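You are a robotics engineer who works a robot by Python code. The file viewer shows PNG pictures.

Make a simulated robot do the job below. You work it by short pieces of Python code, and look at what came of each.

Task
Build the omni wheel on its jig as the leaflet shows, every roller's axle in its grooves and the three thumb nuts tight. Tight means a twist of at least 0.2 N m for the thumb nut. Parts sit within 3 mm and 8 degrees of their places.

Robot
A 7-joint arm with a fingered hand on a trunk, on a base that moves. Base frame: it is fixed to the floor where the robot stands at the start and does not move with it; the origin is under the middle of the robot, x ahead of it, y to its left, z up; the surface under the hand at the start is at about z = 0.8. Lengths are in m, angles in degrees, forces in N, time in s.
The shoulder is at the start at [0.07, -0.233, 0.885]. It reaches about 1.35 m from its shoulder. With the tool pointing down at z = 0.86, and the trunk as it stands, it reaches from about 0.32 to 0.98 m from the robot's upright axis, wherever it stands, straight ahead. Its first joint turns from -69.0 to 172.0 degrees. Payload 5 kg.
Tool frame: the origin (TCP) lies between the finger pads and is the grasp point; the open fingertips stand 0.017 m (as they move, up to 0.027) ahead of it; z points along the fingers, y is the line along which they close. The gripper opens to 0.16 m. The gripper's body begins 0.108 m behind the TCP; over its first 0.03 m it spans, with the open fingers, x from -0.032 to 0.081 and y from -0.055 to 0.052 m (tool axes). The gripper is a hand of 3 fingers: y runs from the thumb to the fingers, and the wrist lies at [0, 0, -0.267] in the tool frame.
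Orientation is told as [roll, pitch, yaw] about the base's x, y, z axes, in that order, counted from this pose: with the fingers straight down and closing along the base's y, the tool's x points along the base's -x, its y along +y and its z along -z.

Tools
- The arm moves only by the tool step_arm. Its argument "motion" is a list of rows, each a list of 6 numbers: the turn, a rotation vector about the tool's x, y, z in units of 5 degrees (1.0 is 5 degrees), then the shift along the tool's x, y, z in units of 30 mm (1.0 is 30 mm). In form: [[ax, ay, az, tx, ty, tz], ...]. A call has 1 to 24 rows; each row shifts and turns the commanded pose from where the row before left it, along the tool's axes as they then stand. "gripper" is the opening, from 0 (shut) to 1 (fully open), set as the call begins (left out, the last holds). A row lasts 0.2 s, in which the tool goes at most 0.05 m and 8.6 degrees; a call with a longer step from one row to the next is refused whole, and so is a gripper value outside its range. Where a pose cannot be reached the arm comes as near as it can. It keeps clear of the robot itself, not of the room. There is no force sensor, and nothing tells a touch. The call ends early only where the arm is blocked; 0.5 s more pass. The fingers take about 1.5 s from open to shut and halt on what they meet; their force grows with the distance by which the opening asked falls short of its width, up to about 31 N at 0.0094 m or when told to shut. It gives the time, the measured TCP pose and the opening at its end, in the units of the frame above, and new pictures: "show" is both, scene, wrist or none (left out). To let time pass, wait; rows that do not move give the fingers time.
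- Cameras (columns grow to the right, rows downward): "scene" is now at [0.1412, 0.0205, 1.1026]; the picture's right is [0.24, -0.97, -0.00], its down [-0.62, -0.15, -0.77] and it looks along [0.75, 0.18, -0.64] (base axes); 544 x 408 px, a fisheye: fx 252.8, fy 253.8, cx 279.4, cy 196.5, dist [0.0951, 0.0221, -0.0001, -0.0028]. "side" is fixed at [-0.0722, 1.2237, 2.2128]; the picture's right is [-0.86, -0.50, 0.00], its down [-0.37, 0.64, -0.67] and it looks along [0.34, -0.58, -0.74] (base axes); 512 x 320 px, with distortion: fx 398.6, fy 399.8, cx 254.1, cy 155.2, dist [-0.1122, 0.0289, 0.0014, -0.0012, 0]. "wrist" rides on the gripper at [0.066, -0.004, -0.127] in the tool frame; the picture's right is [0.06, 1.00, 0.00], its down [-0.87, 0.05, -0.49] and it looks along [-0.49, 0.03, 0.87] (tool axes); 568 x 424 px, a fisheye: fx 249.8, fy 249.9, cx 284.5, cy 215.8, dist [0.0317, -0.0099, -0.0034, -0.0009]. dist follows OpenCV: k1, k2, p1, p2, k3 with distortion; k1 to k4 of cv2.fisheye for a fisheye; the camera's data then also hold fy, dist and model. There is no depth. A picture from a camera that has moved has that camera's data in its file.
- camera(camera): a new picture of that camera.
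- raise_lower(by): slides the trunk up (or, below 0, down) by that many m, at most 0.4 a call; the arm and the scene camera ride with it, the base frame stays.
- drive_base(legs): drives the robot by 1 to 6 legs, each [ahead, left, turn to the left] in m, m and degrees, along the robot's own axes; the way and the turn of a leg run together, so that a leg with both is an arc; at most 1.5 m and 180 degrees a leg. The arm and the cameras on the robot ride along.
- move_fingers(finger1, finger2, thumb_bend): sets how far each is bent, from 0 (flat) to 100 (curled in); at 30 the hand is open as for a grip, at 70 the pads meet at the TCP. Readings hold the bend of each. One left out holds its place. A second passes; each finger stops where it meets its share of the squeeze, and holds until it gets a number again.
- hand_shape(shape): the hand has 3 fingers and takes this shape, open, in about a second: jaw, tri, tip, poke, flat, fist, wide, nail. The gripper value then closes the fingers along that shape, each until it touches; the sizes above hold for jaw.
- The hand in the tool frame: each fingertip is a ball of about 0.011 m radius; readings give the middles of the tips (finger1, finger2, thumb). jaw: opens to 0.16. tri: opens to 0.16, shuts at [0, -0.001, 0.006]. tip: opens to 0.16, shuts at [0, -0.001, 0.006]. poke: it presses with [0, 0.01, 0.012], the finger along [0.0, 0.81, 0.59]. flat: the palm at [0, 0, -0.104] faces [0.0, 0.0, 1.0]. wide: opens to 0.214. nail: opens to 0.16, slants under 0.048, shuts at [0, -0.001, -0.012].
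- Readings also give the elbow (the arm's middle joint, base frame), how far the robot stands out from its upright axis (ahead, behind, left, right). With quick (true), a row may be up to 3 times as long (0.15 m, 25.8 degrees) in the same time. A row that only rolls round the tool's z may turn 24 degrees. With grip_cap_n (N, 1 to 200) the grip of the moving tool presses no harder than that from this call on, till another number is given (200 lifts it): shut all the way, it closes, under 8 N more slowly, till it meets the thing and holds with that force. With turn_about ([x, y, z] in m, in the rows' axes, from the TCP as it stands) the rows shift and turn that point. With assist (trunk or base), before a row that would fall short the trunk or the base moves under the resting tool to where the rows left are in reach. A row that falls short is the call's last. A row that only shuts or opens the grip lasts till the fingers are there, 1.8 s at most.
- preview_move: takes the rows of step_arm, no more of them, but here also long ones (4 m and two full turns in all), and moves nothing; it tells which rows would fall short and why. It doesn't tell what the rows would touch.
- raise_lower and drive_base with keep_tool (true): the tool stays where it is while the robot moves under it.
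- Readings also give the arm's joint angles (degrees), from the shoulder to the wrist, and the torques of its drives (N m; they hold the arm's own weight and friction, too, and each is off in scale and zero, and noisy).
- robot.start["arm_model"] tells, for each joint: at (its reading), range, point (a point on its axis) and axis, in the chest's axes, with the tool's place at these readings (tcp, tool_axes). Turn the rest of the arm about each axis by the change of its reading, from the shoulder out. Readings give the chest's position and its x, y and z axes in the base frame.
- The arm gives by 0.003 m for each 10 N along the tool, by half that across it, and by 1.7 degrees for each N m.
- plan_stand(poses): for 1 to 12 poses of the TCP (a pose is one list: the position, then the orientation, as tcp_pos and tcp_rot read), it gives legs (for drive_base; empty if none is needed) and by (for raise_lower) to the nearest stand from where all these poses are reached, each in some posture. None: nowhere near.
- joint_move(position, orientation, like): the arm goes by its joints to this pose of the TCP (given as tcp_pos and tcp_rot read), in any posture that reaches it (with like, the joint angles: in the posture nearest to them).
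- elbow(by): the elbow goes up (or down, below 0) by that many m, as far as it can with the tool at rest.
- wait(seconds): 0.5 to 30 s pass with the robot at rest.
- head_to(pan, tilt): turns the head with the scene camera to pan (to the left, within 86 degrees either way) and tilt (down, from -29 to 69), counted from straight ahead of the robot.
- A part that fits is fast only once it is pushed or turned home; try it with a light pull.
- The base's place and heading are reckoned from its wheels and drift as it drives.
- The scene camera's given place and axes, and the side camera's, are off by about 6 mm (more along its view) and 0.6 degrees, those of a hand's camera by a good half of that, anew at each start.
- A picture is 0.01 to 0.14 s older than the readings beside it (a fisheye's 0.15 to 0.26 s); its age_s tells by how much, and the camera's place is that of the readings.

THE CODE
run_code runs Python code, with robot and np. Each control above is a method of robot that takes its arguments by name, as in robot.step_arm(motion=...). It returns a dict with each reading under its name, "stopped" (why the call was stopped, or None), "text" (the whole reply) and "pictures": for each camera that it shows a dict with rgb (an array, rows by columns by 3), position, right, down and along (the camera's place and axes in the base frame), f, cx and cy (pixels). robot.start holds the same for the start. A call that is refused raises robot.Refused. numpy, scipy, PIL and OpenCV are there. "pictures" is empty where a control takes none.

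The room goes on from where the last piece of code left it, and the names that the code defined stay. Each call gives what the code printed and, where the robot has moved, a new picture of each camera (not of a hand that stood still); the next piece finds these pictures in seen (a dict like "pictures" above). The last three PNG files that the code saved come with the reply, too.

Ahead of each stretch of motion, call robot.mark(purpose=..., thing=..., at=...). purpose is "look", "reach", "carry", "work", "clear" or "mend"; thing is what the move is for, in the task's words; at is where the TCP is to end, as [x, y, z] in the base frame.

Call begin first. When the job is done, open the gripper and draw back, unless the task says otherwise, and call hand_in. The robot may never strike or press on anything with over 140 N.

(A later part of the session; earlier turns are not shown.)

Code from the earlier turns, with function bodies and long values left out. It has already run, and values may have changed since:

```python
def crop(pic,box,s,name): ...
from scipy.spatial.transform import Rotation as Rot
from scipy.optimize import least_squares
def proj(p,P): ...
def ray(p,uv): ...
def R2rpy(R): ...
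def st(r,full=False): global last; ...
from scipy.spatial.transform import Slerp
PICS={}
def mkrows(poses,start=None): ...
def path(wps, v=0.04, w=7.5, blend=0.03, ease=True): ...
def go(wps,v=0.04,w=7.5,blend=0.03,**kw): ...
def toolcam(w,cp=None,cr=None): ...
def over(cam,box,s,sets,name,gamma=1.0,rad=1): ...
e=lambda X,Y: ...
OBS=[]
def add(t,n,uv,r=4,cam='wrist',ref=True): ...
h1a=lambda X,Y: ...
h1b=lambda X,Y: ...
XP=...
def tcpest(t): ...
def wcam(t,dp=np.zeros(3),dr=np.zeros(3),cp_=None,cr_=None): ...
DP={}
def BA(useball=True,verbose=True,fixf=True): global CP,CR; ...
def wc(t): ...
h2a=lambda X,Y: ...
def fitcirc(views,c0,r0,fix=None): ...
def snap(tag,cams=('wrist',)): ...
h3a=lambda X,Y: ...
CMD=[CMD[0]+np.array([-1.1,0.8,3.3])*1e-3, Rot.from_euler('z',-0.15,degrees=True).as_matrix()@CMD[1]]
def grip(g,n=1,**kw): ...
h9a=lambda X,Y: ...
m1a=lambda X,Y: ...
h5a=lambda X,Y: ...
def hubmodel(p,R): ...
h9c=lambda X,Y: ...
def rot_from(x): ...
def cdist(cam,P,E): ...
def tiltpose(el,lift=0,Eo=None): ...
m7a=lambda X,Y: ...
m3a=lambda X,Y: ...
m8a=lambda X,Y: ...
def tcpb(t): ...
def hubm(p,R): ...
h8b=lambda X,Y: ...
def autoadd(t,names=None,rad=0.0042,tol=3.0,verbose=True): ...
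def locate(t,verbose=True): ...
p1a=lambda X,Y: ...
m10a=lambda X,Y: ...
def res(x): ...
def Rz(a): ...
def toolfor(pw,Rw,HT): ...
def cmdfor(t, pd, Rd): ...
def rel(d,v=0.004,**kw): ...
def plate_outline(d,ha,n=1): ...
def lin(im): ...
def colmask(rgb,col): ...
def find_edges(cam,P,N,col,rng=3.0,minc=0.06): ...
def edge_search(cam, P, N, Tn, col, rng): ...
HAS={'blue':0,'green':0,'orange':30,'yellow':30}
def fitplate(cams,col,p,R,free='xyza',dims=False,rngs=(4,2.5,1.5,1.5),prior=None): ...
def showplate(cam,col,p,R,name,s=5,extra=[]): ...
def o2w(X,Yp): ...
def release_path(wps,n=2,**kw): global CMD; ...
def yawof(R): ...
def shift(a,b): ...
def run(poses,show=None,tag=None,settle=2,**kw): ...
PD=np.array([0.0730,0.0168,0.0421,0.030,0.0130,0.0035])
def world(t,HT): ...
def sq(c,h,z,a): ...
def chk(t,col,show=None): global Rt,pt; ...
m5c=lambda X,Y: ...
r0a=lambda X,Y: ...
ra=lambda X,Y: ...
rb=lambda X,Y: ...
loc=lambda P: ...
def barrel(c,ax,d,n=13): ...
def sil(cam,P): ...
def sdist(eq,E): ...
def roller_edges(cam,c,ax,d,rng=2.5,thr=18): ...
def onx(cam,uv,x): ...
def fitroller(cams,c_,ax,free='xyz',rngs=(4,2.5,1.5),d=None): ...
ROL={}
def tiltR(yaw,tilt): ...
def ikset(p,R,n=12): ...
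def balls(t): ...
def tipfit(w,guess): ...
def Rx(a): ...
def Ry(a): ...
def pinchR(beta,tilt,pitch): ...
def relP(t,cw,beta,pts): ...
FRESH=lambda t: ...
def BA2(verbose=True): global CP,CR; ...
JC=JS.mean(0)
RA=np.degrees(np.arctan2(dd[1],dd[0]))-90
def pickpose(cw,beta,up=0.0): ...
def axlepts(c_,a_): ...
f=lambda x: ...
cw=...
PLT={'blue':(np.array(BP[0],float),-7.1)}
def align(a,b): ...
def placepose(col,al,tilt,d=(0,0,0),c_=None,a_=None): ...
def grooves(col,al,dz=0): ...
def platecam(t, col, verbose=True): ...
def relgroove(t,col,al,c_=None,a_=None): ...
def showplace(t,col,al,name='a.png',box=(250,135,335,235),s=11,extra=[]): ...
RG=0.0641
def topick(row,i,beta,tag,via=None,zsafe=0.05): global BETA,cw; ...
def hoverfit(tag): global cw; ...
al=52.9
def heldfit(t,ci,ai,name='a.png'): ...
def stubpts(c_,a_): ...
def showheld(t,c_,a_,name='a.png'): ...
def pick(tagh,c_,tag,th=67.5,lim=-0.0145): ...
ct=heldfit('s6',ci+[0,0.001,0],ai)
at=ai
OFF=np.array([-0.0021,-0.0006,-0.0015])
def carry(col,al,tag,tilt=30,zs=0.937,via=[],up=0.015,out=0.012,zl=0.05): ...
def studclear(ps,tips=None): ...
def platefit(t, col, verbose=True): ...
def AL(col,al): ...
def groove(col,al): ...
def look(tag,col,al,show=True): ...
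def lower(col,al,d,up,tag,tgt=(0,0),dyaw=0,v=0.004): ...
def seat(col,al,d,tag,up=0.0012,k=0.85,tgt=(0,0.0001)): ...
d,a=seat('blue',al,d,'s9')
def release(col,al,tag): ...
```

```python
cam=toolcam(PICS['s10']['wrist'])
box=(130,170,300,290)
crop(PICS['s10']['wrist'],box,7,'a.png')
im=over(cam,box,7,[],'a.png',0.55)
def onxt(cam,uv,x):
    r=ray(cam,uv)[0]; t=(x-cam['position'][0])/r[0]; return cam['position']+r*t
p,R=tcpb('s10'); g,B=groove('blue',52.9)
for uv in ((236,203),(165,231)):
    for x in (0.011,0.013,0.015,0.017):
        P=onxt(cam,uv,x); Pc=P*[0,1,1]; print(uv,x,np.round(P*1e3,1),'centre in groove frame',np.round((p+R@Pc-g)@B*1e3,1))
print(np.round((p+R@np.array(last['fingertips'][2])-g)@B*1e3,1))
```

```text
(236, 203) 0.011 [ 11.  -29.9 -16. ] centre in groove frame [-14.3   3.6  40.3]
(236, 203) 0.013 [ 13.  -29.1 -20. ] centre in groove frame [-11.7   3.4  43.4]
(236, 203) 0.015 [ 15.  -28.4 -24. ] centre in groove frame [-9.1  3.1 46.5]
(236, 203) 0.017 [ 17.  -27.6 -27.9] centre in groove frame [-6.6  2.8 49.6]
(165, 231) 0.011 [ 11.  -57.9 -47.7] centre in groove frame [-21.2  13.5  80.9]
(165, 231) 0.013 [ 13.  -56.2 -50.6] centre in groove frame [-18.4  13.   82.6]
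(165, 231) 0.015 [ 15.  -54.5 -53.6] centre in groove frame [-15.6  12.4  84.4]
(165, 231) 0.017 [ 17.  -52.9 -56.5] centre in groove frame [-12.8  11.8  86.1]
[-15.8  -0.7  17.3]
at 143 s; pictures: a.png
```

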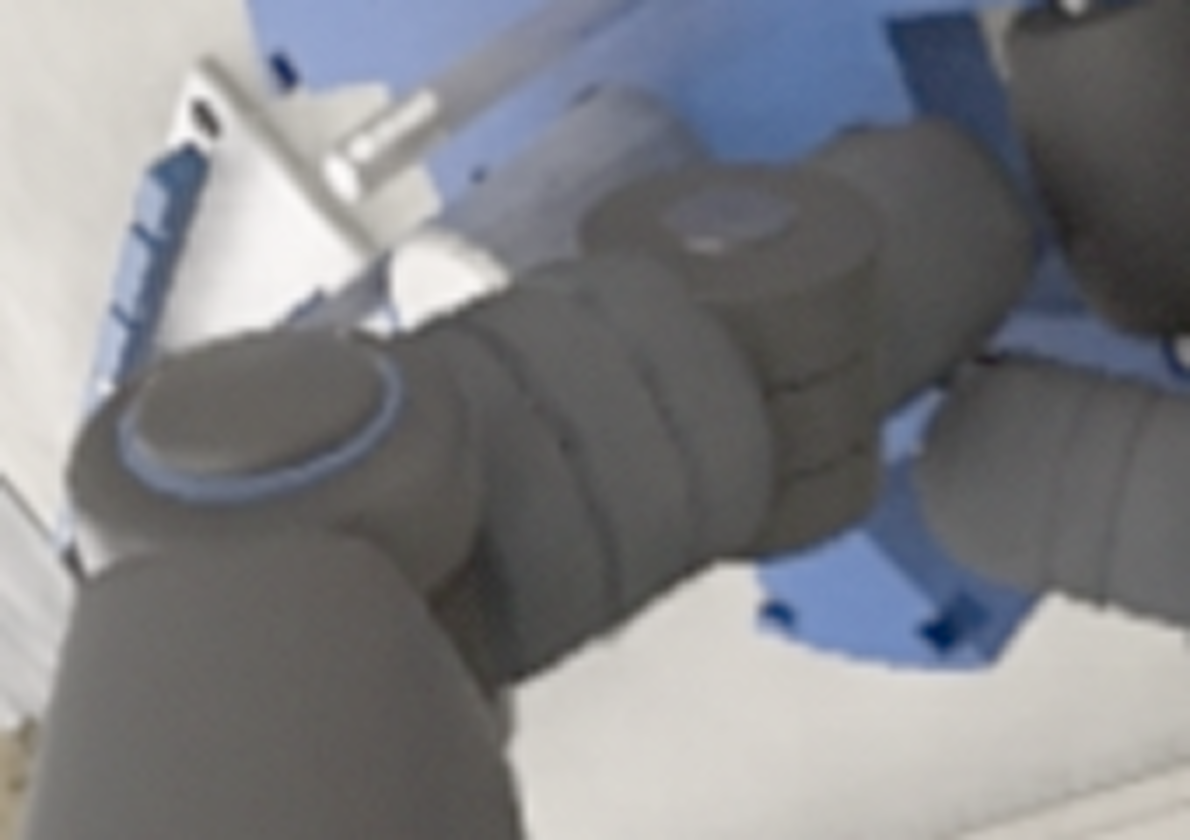

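```python
OFFP=np.array([-0.0012,-0.0013,-0.0014])
def slerp(R0,R1,f): return Slerp([0,1],Rot.from_matrix([R0,R1]))(f).as_matrix()
def topick_path(row,i,beta,col,al,zs,via=None):
    p,R=pickpose(np.array(ROL[row,i]),beta,0.011); g,B=groove(col,al)
    top=CMD[0]+B[:,0]*0.004; top[2]=zs
    ps=path([(top,CMD[1])]+(via(R) if via else [])+[(np.r_[(p-OFFP)[:2],0.895],R),(p-OFFP,R)],v=0.03,w=8.0,blend=0.025)
    return [(CMD[0]+[0,0,0.004],CMD[1])]+ps
def topick(row,i,beta,tag,ps,fingers=False):
    global cw,BETA
    cw=np.array(ROL[row,i]); BETA=beta
    k=next(j for j in range(len(ps)) if np.linalg.norm((ps[j][0]-CMD[0])[:2])>0.02)
    robot.mark(purpose='reach',thing='next roller in the rack',at=[float(v) for v in pickpose(cw,beta)[0]])
    print(len(ps),'rows')
    if fingers:
        run(ps); st(robot.move_fingers(thumb_bend=65.3,finger2=79,finger1=62.5)); snap(tag)
    else: run(ps,tag=tag)
    print(last['fingertips'],last['bend']); return hoverfit(tag)
ps=topick_path(0,2,RA+90,'blue',al,0.939,via=lambda R:[(np.array([0.48,0.03,0.939]),slerp(CMD[1],R,0.55))])
print(studclear(ps))
cf=topick(0,2,RA+90,'t1',ps,fingers=True)
```

```text
[ 28  28  32  38  28  14  16  18  25  41  64  89 115 143 170 198 213 215 215]
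19 rows
t 147.7 pos [0.4088, -0.1462, 0.84] rot [-2.7, -1.0, -27.3] w 0.035 stopped None q [89.4, 60.9, -124.0, 124.2, -63.4, -20.4, 86.5]
   err mm [-0.5 -2.3 -0.3] deg [0.13 0.03 0.52]
t 148.6 pos [0.4088, -0.1462, 0.84] rot [-2.7, -1.0, -27.3] w 0.0361 stopped None q [89.4, 60.9, -124.0, 124.2, -63.4, -20.4, 86.5]
t1 tcp est [ 0.4091 -0.1463  0.8395] minus cmd mm [-0.2 -2.4 -0.8] deg [ 0.17 -0.    0.55]
[[0.0151, 0.0273, 0.0058], [-0.015, -0.0064, -0.0081], [0.0003, -0.0219, 0.0053]] [62.0, 79.0, 65.0]
t1 [('jFR', array([ 0.3, -0.1])), ('jNR', array([0.5, 0. ])), ('rNL', array([ 0.3, -0.3])), ('rNR', array([ 0.1, -0.7]))]
t1 tcp [ 0.4094 -0.1465  0.8395] [ -2.73  -1.03 -27.22] minus cmd [ 0.1 -2.6 -0.7] px 0.1
roller [ 0.1 -1.2  0. ] 0.22 68
tips rel roller [[4.8, 29.8, 13.5], [21.1, -11.6, 29.5], [1.4, -21.4, 16.6]]
at 149 s; pictures: scene, wrist, side, a.png
```

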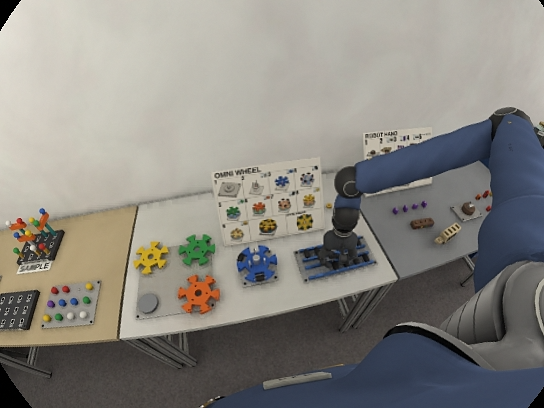

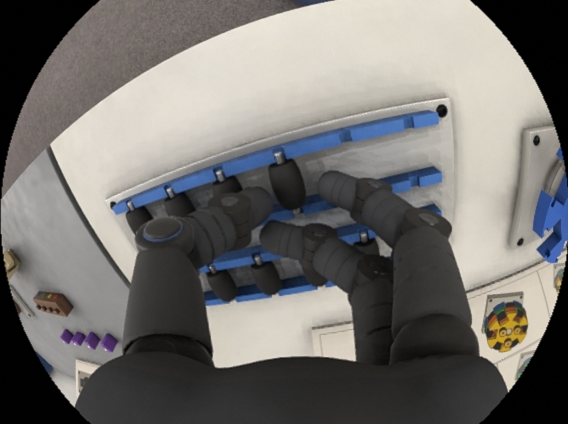

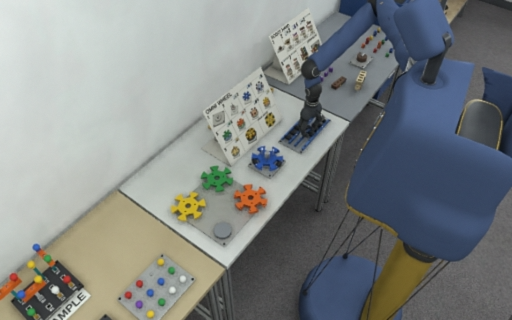

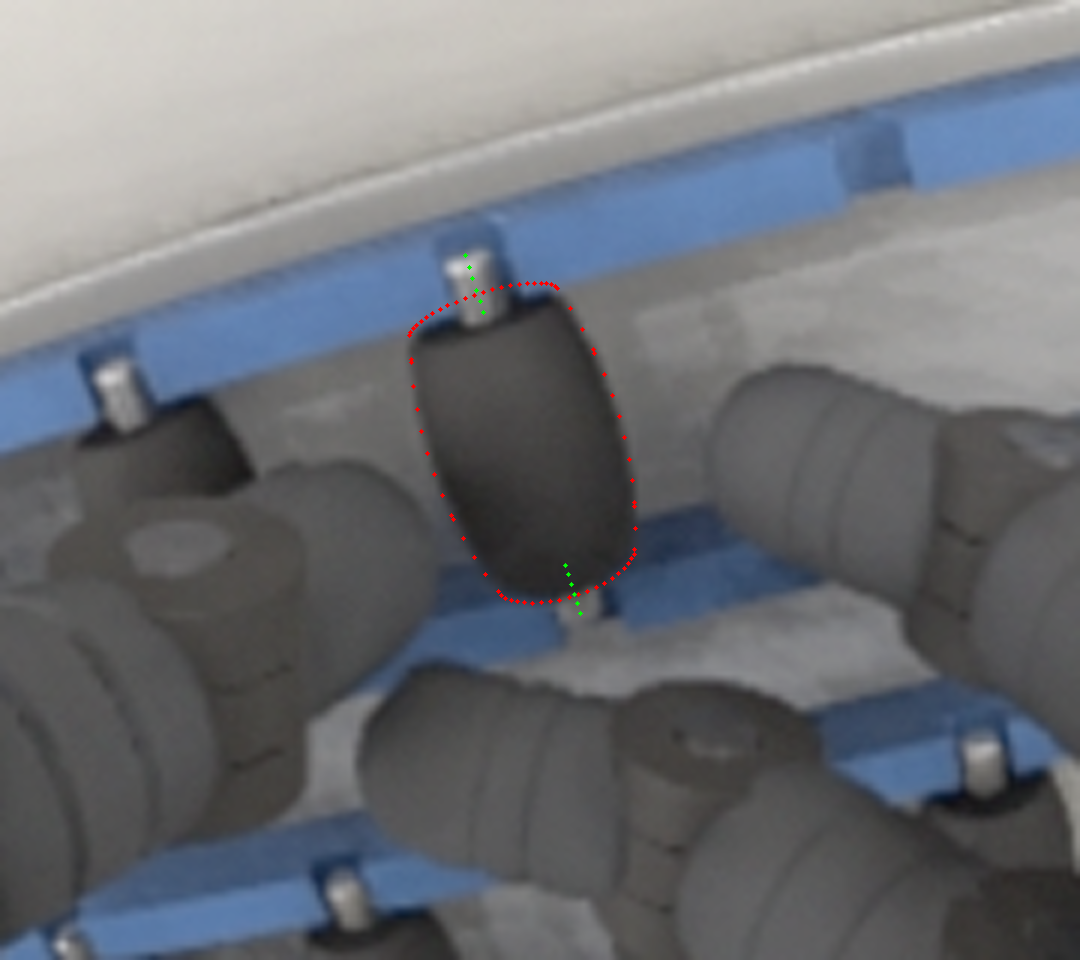

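```python
def lift(col,al,tag,ci,ai,thing,tilt=30):
    global ct,at
    robot.mark(purpose='carry',thing=thing,at=[float(v) for v in placepose(col,al,tilt,c_=ci,a_=ai)[0]])
    rel([0,0,0.012],v=0.004,tag=tag); print(last['fingertips'],last['bend'])
    ct=heldfit(tag,ci+[0,0.001,0],ai,'b.png'); at=ai
ci,ai=pick('t1',cf,'t2')
al=113.1
lift('blue',al,'t3',ci,ai,'roller to the left notch of the blue plate')
```

```text
move mm [ -1.5  -0.1 -11.3]
t 150.5 pos [0.4072, -0.1459, 0.827] rot [-2.7, -1.0, -27.3] w 0.0354 stopped None q [88.1, 60.6, -124.1, 123.5, -62.4, -21.2, 86.0]
   err mm [-0.6 -1.9 -2. ] deg [0.13 0.03 0.52]
t 151.8 pos [0.4072, -0.1465, 0.8286] rot [-2.6, -1.0, -27.2] w 0.0269 stopped None q [88.2, 60.7, -124.0, 123.5, -62.4, -21.0, 85.9]
[[0.0156, 0.0203, 0.0083], [-0.015, -0.0064, -0.0081], [-0.0004, -0.0185, 0.004]] [65.0, 79.0, 66.0]
t2 tcp est [ 0.407  -0.1461  0.8285] minus cmd mm [-0.8 -2.1 -0.4] deg [ 0.19 -0.01  0.61]
t2 [('jFR', array([ 0.5, -0.3])), ('rNL', array([ 0.3, -0.6]))]
t2 tcp [ 0.4073 -0.1464  0.8283] [ -2.64  -1.   -27.27] minus cmd [-0.5 -2.4 -0.7] px 0.03
tips rel roller [[-0.2, 23.3, 0.2], [19.1, -11.7, 18.3], [1.1, -18.4, 6.5]]
in hand [ 7.3 -1.4  9.6] [-0.936  0.353  0.   ]
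t 153.8 pos [0.4071, -0.1464, 0.8391] rot [-2.7, -1.0, -27.4] w 0.0261 stopped None q [90.4, 60.8, -125.1, 124.6, -63.1, -20.2, 86.9]
   err mm [-0.7 -2.4 -1.9] deg [0.13 0.03 0.42]
t3 tcp est [ 0.4079 -0.1466  0.8389] minus cmd mm [ 0.1 -2.6 -2.1] deg [0.1  0.02 0.47]
[[0.0152, 0.0197, 0.0108], [-0.0148, -0.0059, -0.0069], [-0.0001, -0.0182, 0.005]] [64.0, 79.0, 67.0]
free fit [ 5.98  1.45 12.75] [-0.933  0.36  -0.003] 0.25 68
xy fit [ 6.33  1.42 12.  ] 0.25 68
-> [ 7.21  1.3  10.  ]
at 154 s; pictures: scene, wrist, side, a.png, b.png
```

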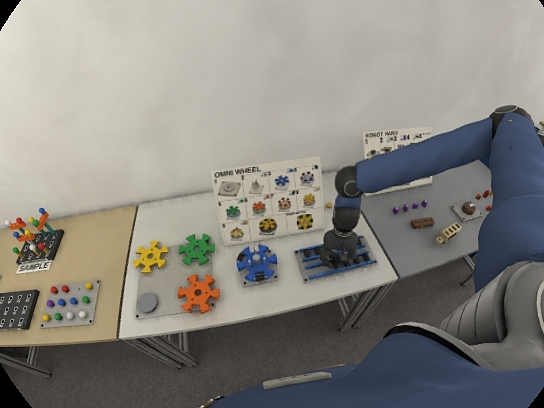

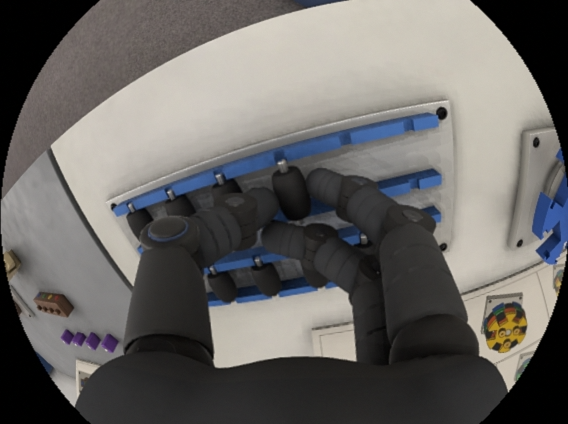

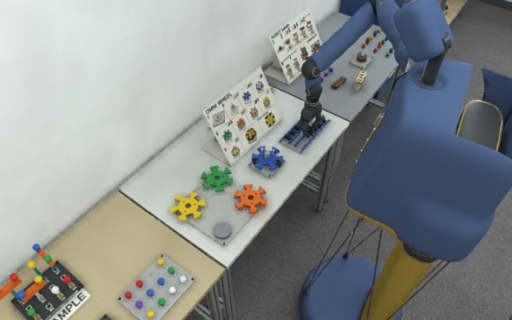

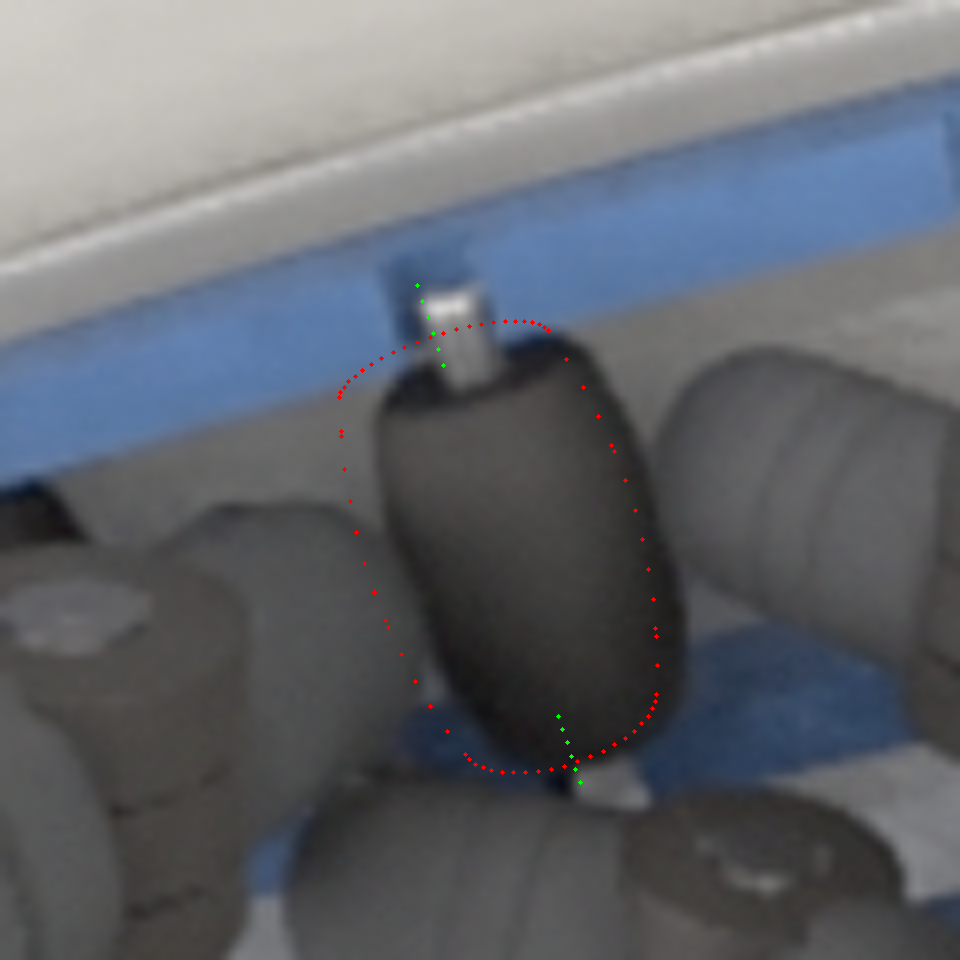

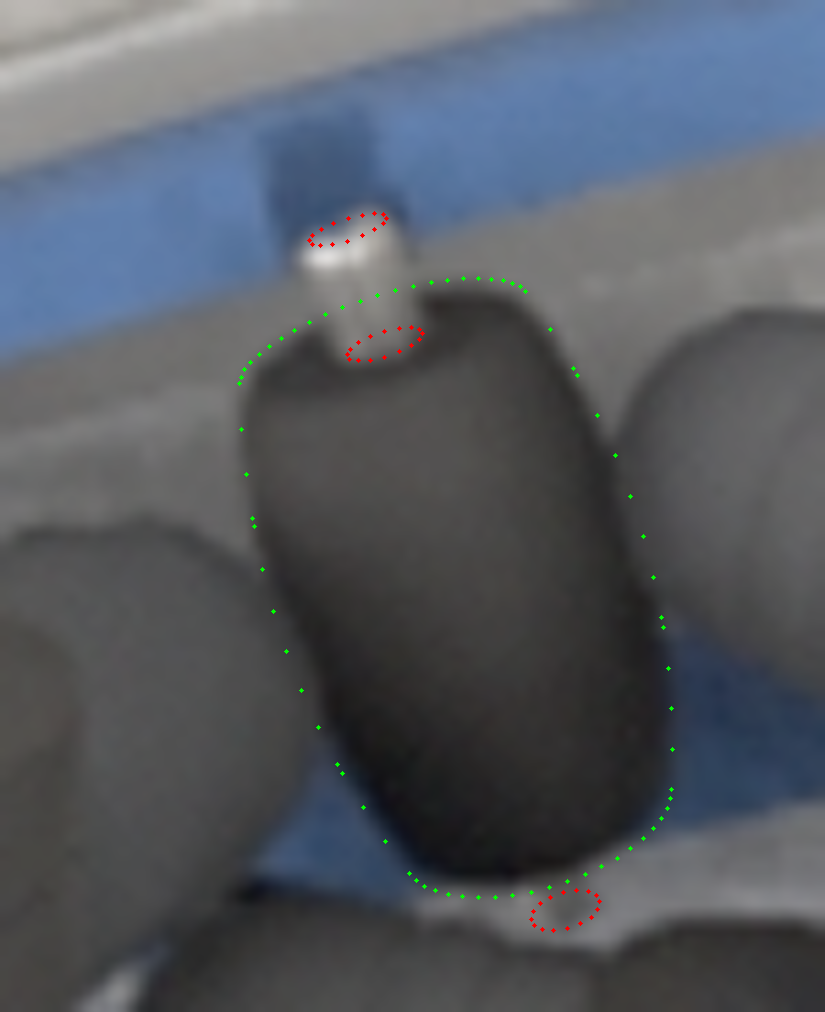

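```python
OFF=np.array([-0.0024,-0.0009,-0.0015])
ph,Rh=placepose('blue',al,30,(0,0,0.015))
ps=carry('blue',al,'t4',via=[(np.array([0.445,0.02,0.93]),slerp(CMD[1],Rh,0.5))],zs=0.935,out=0.016); print(len(ps),studclear(ps))
run(ps,tag='t4'); d,a=look('t4','blue',al)
```

```text
18 [223 219 201 175 150 125 101  78  56  38  22  19  21  19  27  23   8   4]
t 157.9 pos [0.4798, 0.188, 0.8717] rot [-28.3, -10.3, 5.5] w 0.026 stopped None q [99.9, -6.1, -135.7, 113.1, -73.2, -7.3, 112.8]
   err mm [-1.2 -0.8 -3. ] deg [ 0.09 -0.14  0.44]
t4 tcp est [0.4793 0.1883 0.8724] minus cmd mm [-1.7 -0.5 -2.3] deg [ 0.05 -0.08  0.46]
t4 tcp-cmd [-1.7 -1.7 -2.1] plate d [-0.67 -0.3 ] ang -6.85 n 72 med px 0.14
t4 roller - groove (out, along, up) mm [-1.02  0.1  14.4 ] yaw 0.45 pitch -0.03
[[0.0152, 0.0197, 0.0108], [-0.0148, -0.0059, -0.0069], [-0.0001, -0.0182, 0.005]]
at 158 s; pictures: scene, wrist, side, a.png
```

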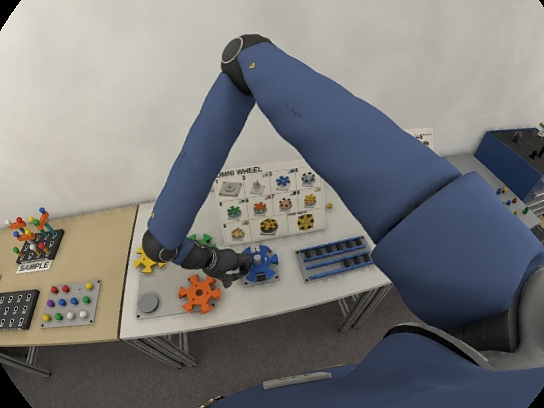

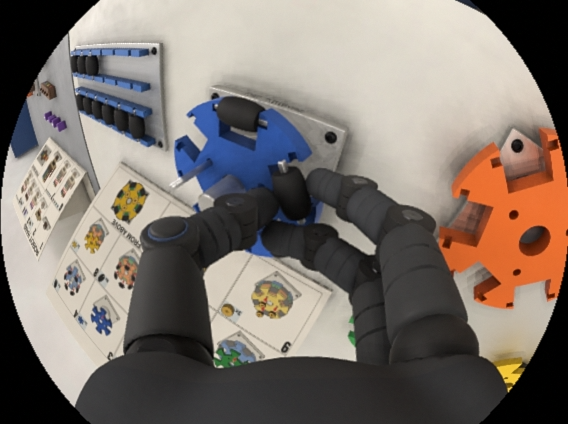

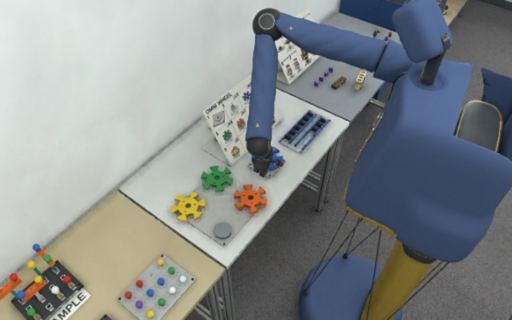

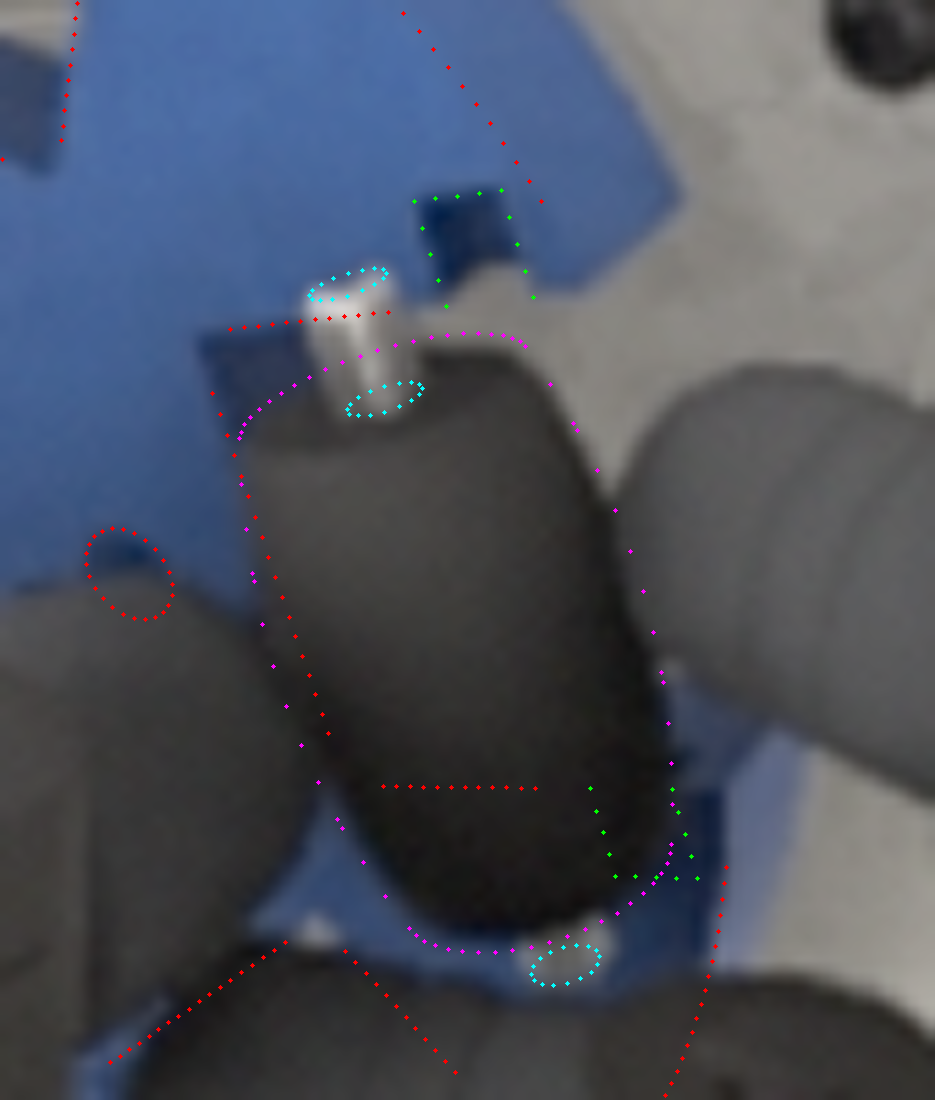

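```python
d,a=lower('blue',al,d,0.0068,'t5',tgt=(0,0.0002),dyaw=-0.3)
os_=__import__('shutil').copy('a.png','b.png')
if np.abs(d[:2]).max()<0.0013: d,a=seat('blue',al,d,'t6',k=0.7)
```

```text
t 159.0 pos [0.479, 0.1873, 0.8648] rot [-28.2, -10.1, 5.0] w 0.026 stopped None q [99.2, -6.2, -135.9, 112.4, -73.1, -7.5, 113.0]
   err mm [-1.5 -2.4 -2.3] deg [0.17 0.07 0.26]
t5 tcp est [0.4794 0.1878 0.8652] minus cmd mm [-1.2 -1.9 -1.9] deg [0.14 0.01 0.29]
t5 tcp-cmd [-1.4 -1.7 -1.8] plate d [-0.47 -0.75] ang -6.87 n 69 med px 0.12
t5 roller - groove (out, along, up) mm [ 0.39 -0.01  7.06] yaw -0.0 pitch -0.01
[[0.0152, 0.0197, 0.0108], [-0.0148, -0.0059, -0.0069], [-0.0001, -0.0182, 0.005]]
t 160.1 pos [0.4778, 0.189, 0.8597] rot [-28.2, -10.1, 5.0] w 0.026 stopped None q [98.7, -6.2, -136.2, 112.1, -73.0, -7.8, 112.9]
   err mm [-2.8 -0.4 -1.6] deg [0.17 0.07 0.26]
t6 tcp est [0.4778 0.1881 0.8601] minus cmd mm [-2.8 -1.3 -1.1] deg [0.19 0.   0.25]
t6 tcp-cmd [-2.2 -2.2 -1.4] plate d [-0.63 -0.35] ang -6.83 n 72 med px 0.13
t6 roller - groove (out, along, up) mm [-0.44  0.9   1.65] yaw -0.07 pitch -0.04
[[0.0152, 0.0197, 0.0108], [-0.0148, -0.0059, -0.0069], [-0.0001, -0.0182, 0.005]]
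at 160 s; pictures: scene, wrist, side, b.png, a.png
```

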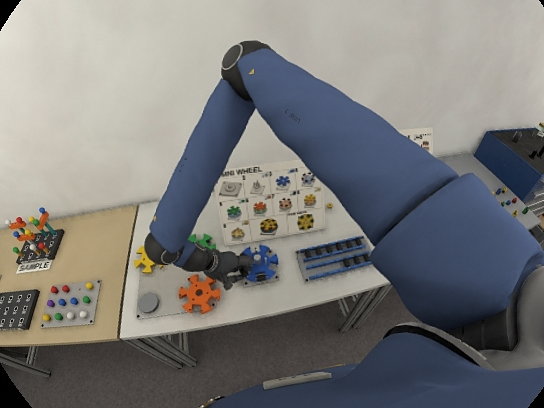

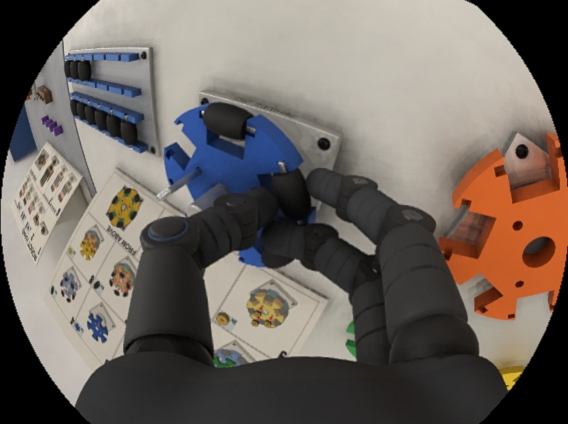

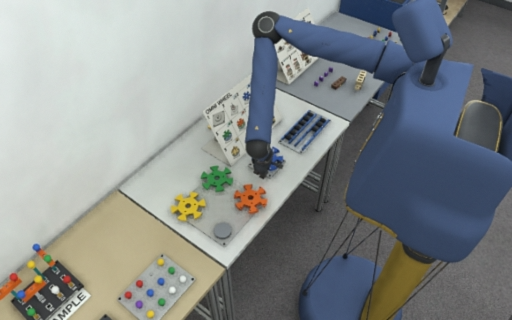

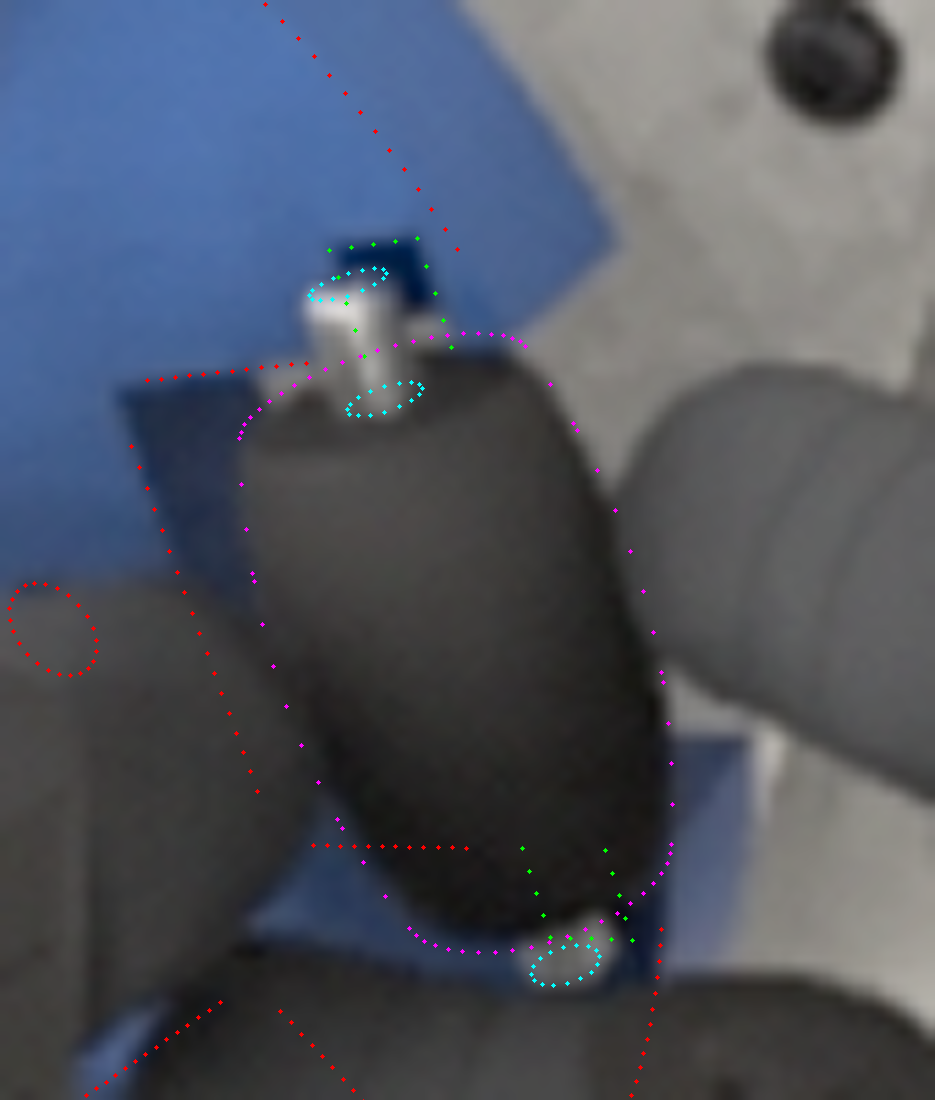

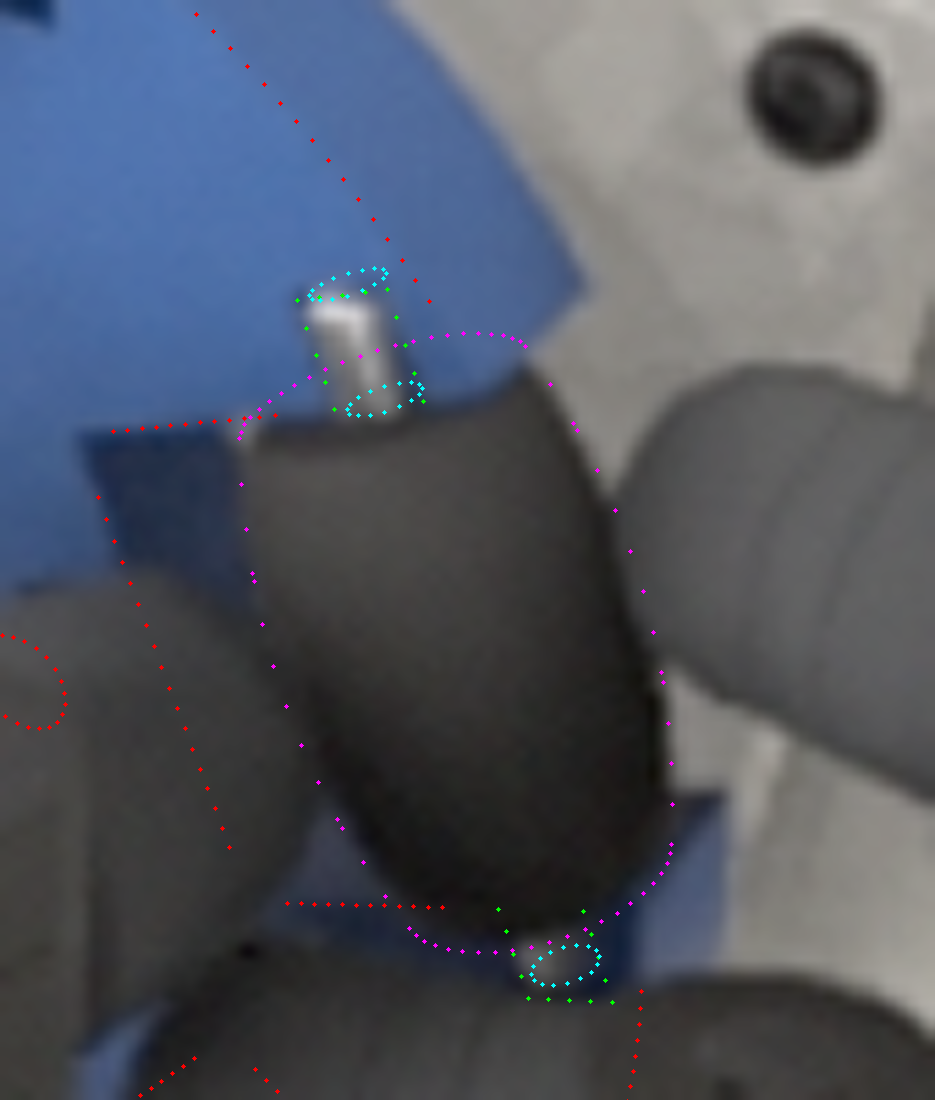

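```python
release('blue',al,'t7'); __import__('shutil').copy('a.png','b.png')
ps=topick_path(0,5,RA+270,'blue',al,0.937,via=lambda R:[(np.array([0.44,0.03,0.937]),slerp(CMD[1],R,0.45))])
print(len(ps),studclear(ps)); print([round(R2rpy(R)[2]) for p,R in ps])
print(robot.preview_move(motion=mkrows([ps[int(round(i))] for i in np.linspace(0,len(ps)-1,min(24,len(ps)))]))['text'])
```

```text
t 161.4 pos [0.4779, 0.189, 0.8599] rot [-28.2, -10.1, 5.0] w 0.0349 stopped None q [98.7, -6.2, -136.2, 112.1, -73.0, -7.8, 112.9]
t7 tcp est [0.4779 0.1881 0.8603] minus cmd mm [-2.7 -1.3 -0.9] deg [ 0.2  -0.    0.25]
t7 tcp-cmd [-2.1 -2.2 -1. ] plate d [-0.6  -0.48] ang -6.85 n 70 med px 0.12
t7 roller - groove (out, along, up) mm [-0.31  0.81  1.99] yaw -0.05 pitch -0.08
[[0.0144, 0.0282, 0.0068], [-0.0153, -0.0074, -0.0066], [0.0006, -0.0195, 0.0051]]
26 [  4   5  11  20  19  17  24  20  22  31  44  59  74  95 119 145 172 200 228 254 281 308 334 350 352 352]
[5, 5, 5, 5, 11, 19, 26, 34, 41, 49, 56, 64, 71, 79, 87, 94, 102, 110, 117, 125, 133, 140, 148, 152, 152, 152]
every row is in reach
fingertips at the last pose, as now bent (base frame): [[0.378, -0.302, 0.83], [0.368, -0.257, 0.846], [0.387, -0.253, 0.835]]
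at 161 s; pictures: scene, wrist, side, a.png, b.png
```

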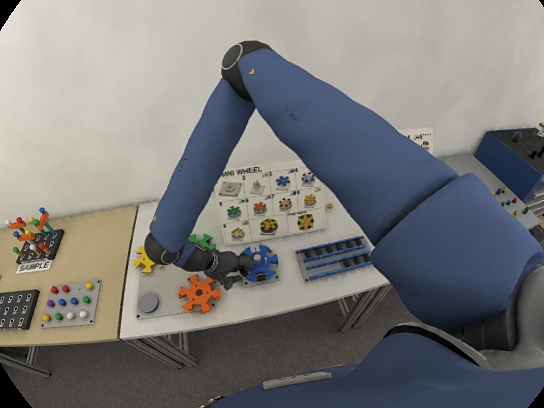

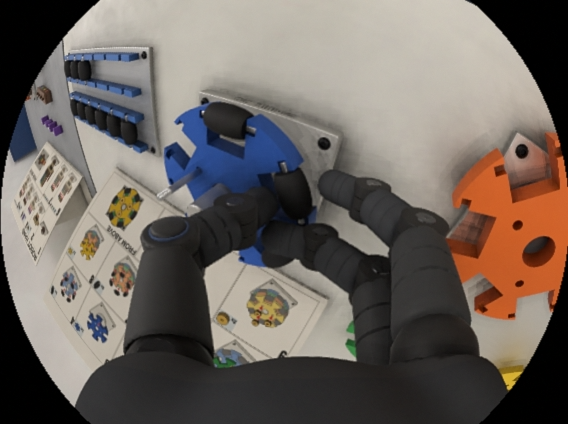

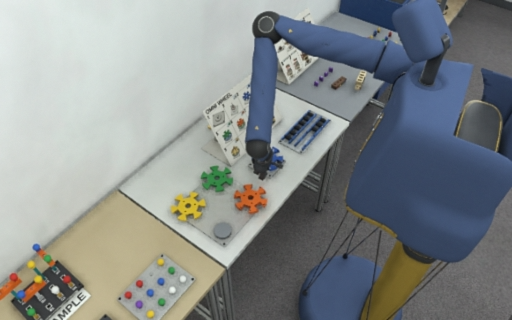

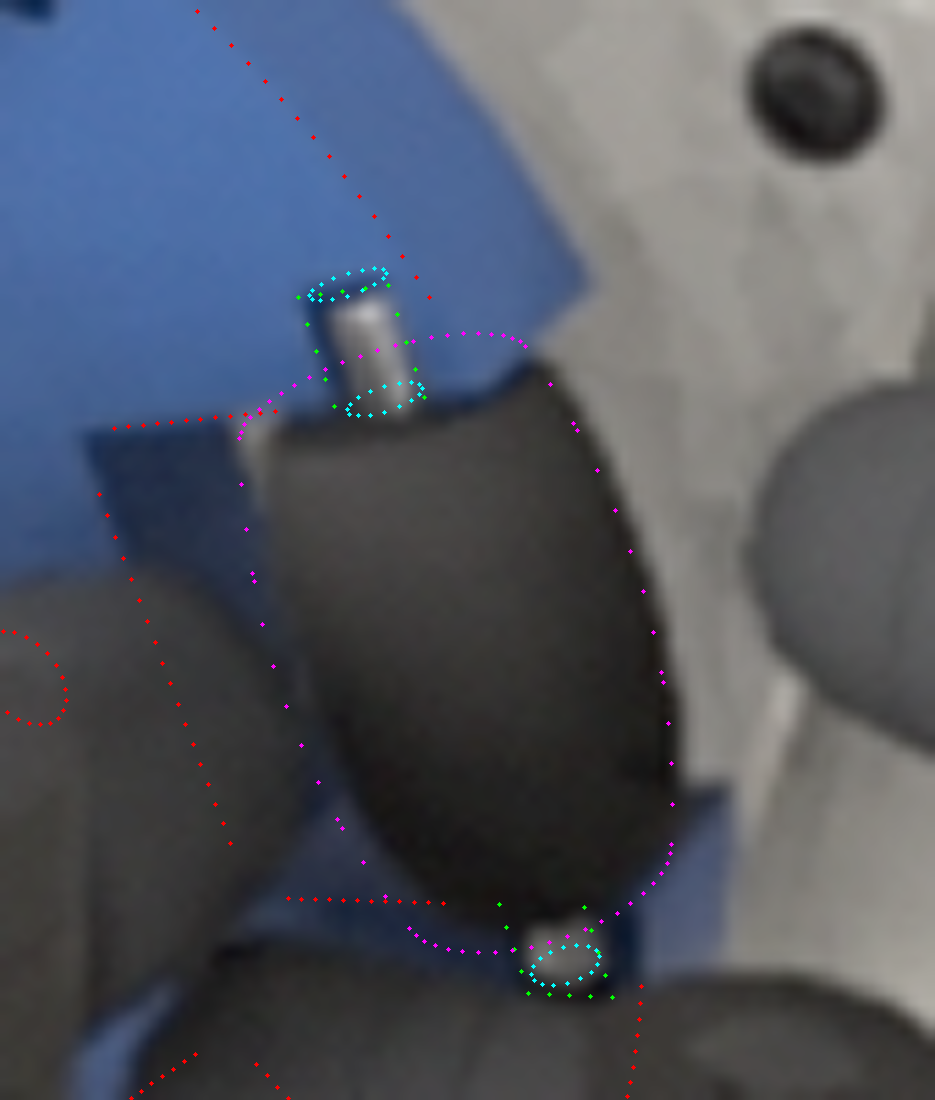

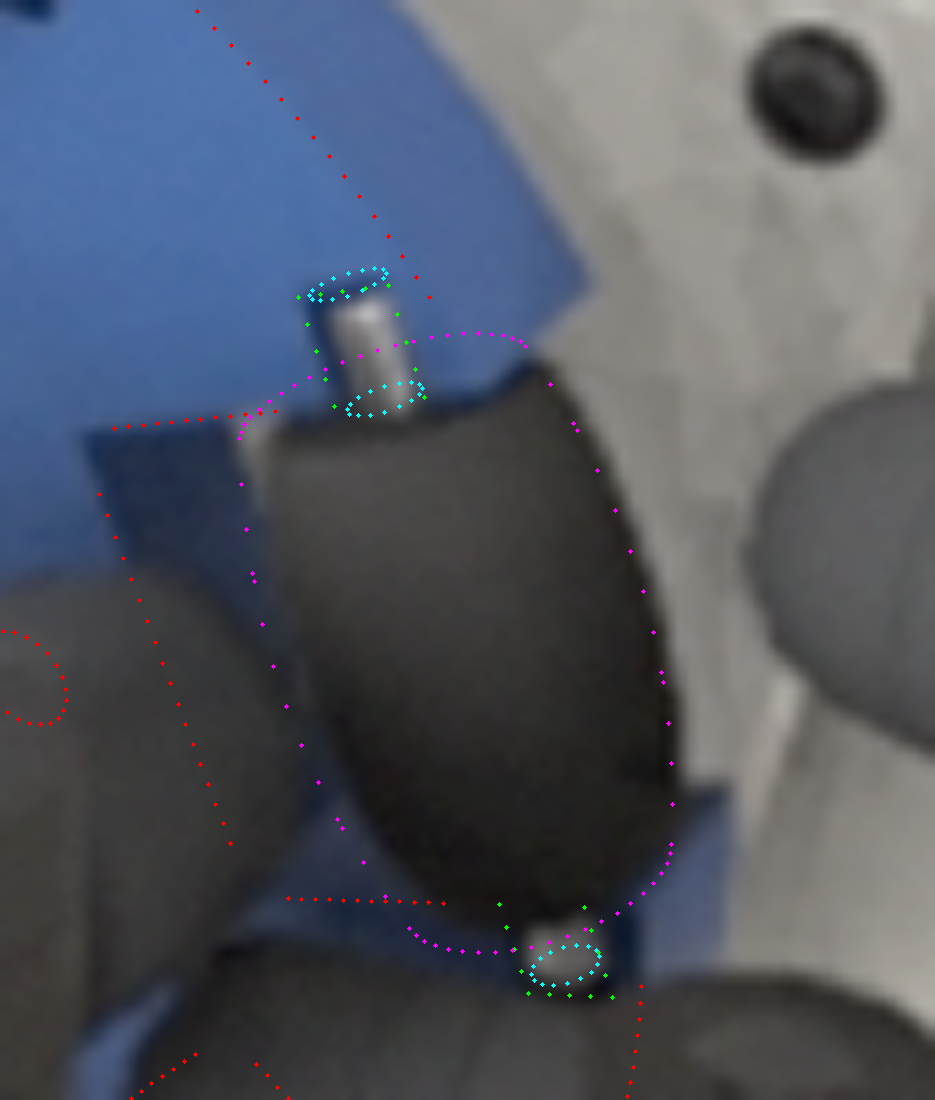

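```python
def topick_path(row,i,beta,col,al,zs,via=None,v=0.034,w=8.45):
    p,R=pickpose(np.array(ROL[row,i]),beta,0.011); g,B=groove(col,al)
    top=CMD[0]+B[:,0]*0.004; top[2]=zs
    ps=path([(top,CMD[1])]+(via(R) if via else [])+[(np.r_[(p-OFFP)[:2],0.89],R),(p-OFFP,R)],v=v,w=w,blend=0.025)
    return [(CMD[0]+[0,0,0.004],CMD[1])]+ps
def maxstep(ps):
    r=np.array(mkrows(ps)); return np.round([np.linalg.norm(r[:,:3],axis=1).max()*5,np.linalg.norm(r[:,3:],axis=1).max()*30],1)
ps=topick_path(0,5,RA+270,'blue',al,0.937,via=lambda R:[(np.array([0.44,0.03,0.937]),slerp(CMD[1],R,0.45))])
print(len(ps),studclear(ps),maxstep(ps))
cf=topick(0,5,RA+270,'u1',ps,fingers=True)
```

```text
24 [  4   5  15  21  17  20  22  20  27  41  57  73  94 120 148 177 206 236 264 293 322 346 352 352] [ 8.3 33.3]
24 rows
t 167.3 pos [0.38, -0.2692, 0.8397] rot [-2.7, -1.1, 152.6] w 0.0341 stopped None q [88.3, 79.2, -121.1, 120.2, -59.1, -14.3, -116.3]
   err mm [ 1.3 -0.5 -0.6] deg [-0.08  0.06  0.42]
t 168.1 pos [0.3799, -0.2692, 0.8397] rot [-2.7, -1.1, 152.5] w 0.0355 stopped None q [88.3, 79.2, -121.2, 120.2, -59.0, -14.3, -116.3]
u1 tcp est [ 0.3802 -0.2698  0.8391] minus cmd mm [ 1.5 -1.2 -1.2] deg [-0.08  0.07  0.37]
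[[0.0152, 0.0261, 0.0062], [-0.0155, -0.0076, -0.0087], [0.0001, -0.0216, 0.0048]] [62.0, 79.0, 65.0]
u1 [('jNR', array([-1.1, -0.3])), ('rFR', array([-1.6, -0.8]))]
u1 tcp [ 0.3794 -0.2707  0.8385] [ -2.65  -1.1  152.63] minus cmd [ 0.6 -2.  -1.8] px 0.06
roller [-0.4  0.2  0. ] 0.3 61
tips rel roller [[0.7, 29.5, 12.2], [17.4, -12.1, 29.2], [-2.1, -20.4, 16.1]]
at 168 s; pictures: scene, wrist, side, a.png
```

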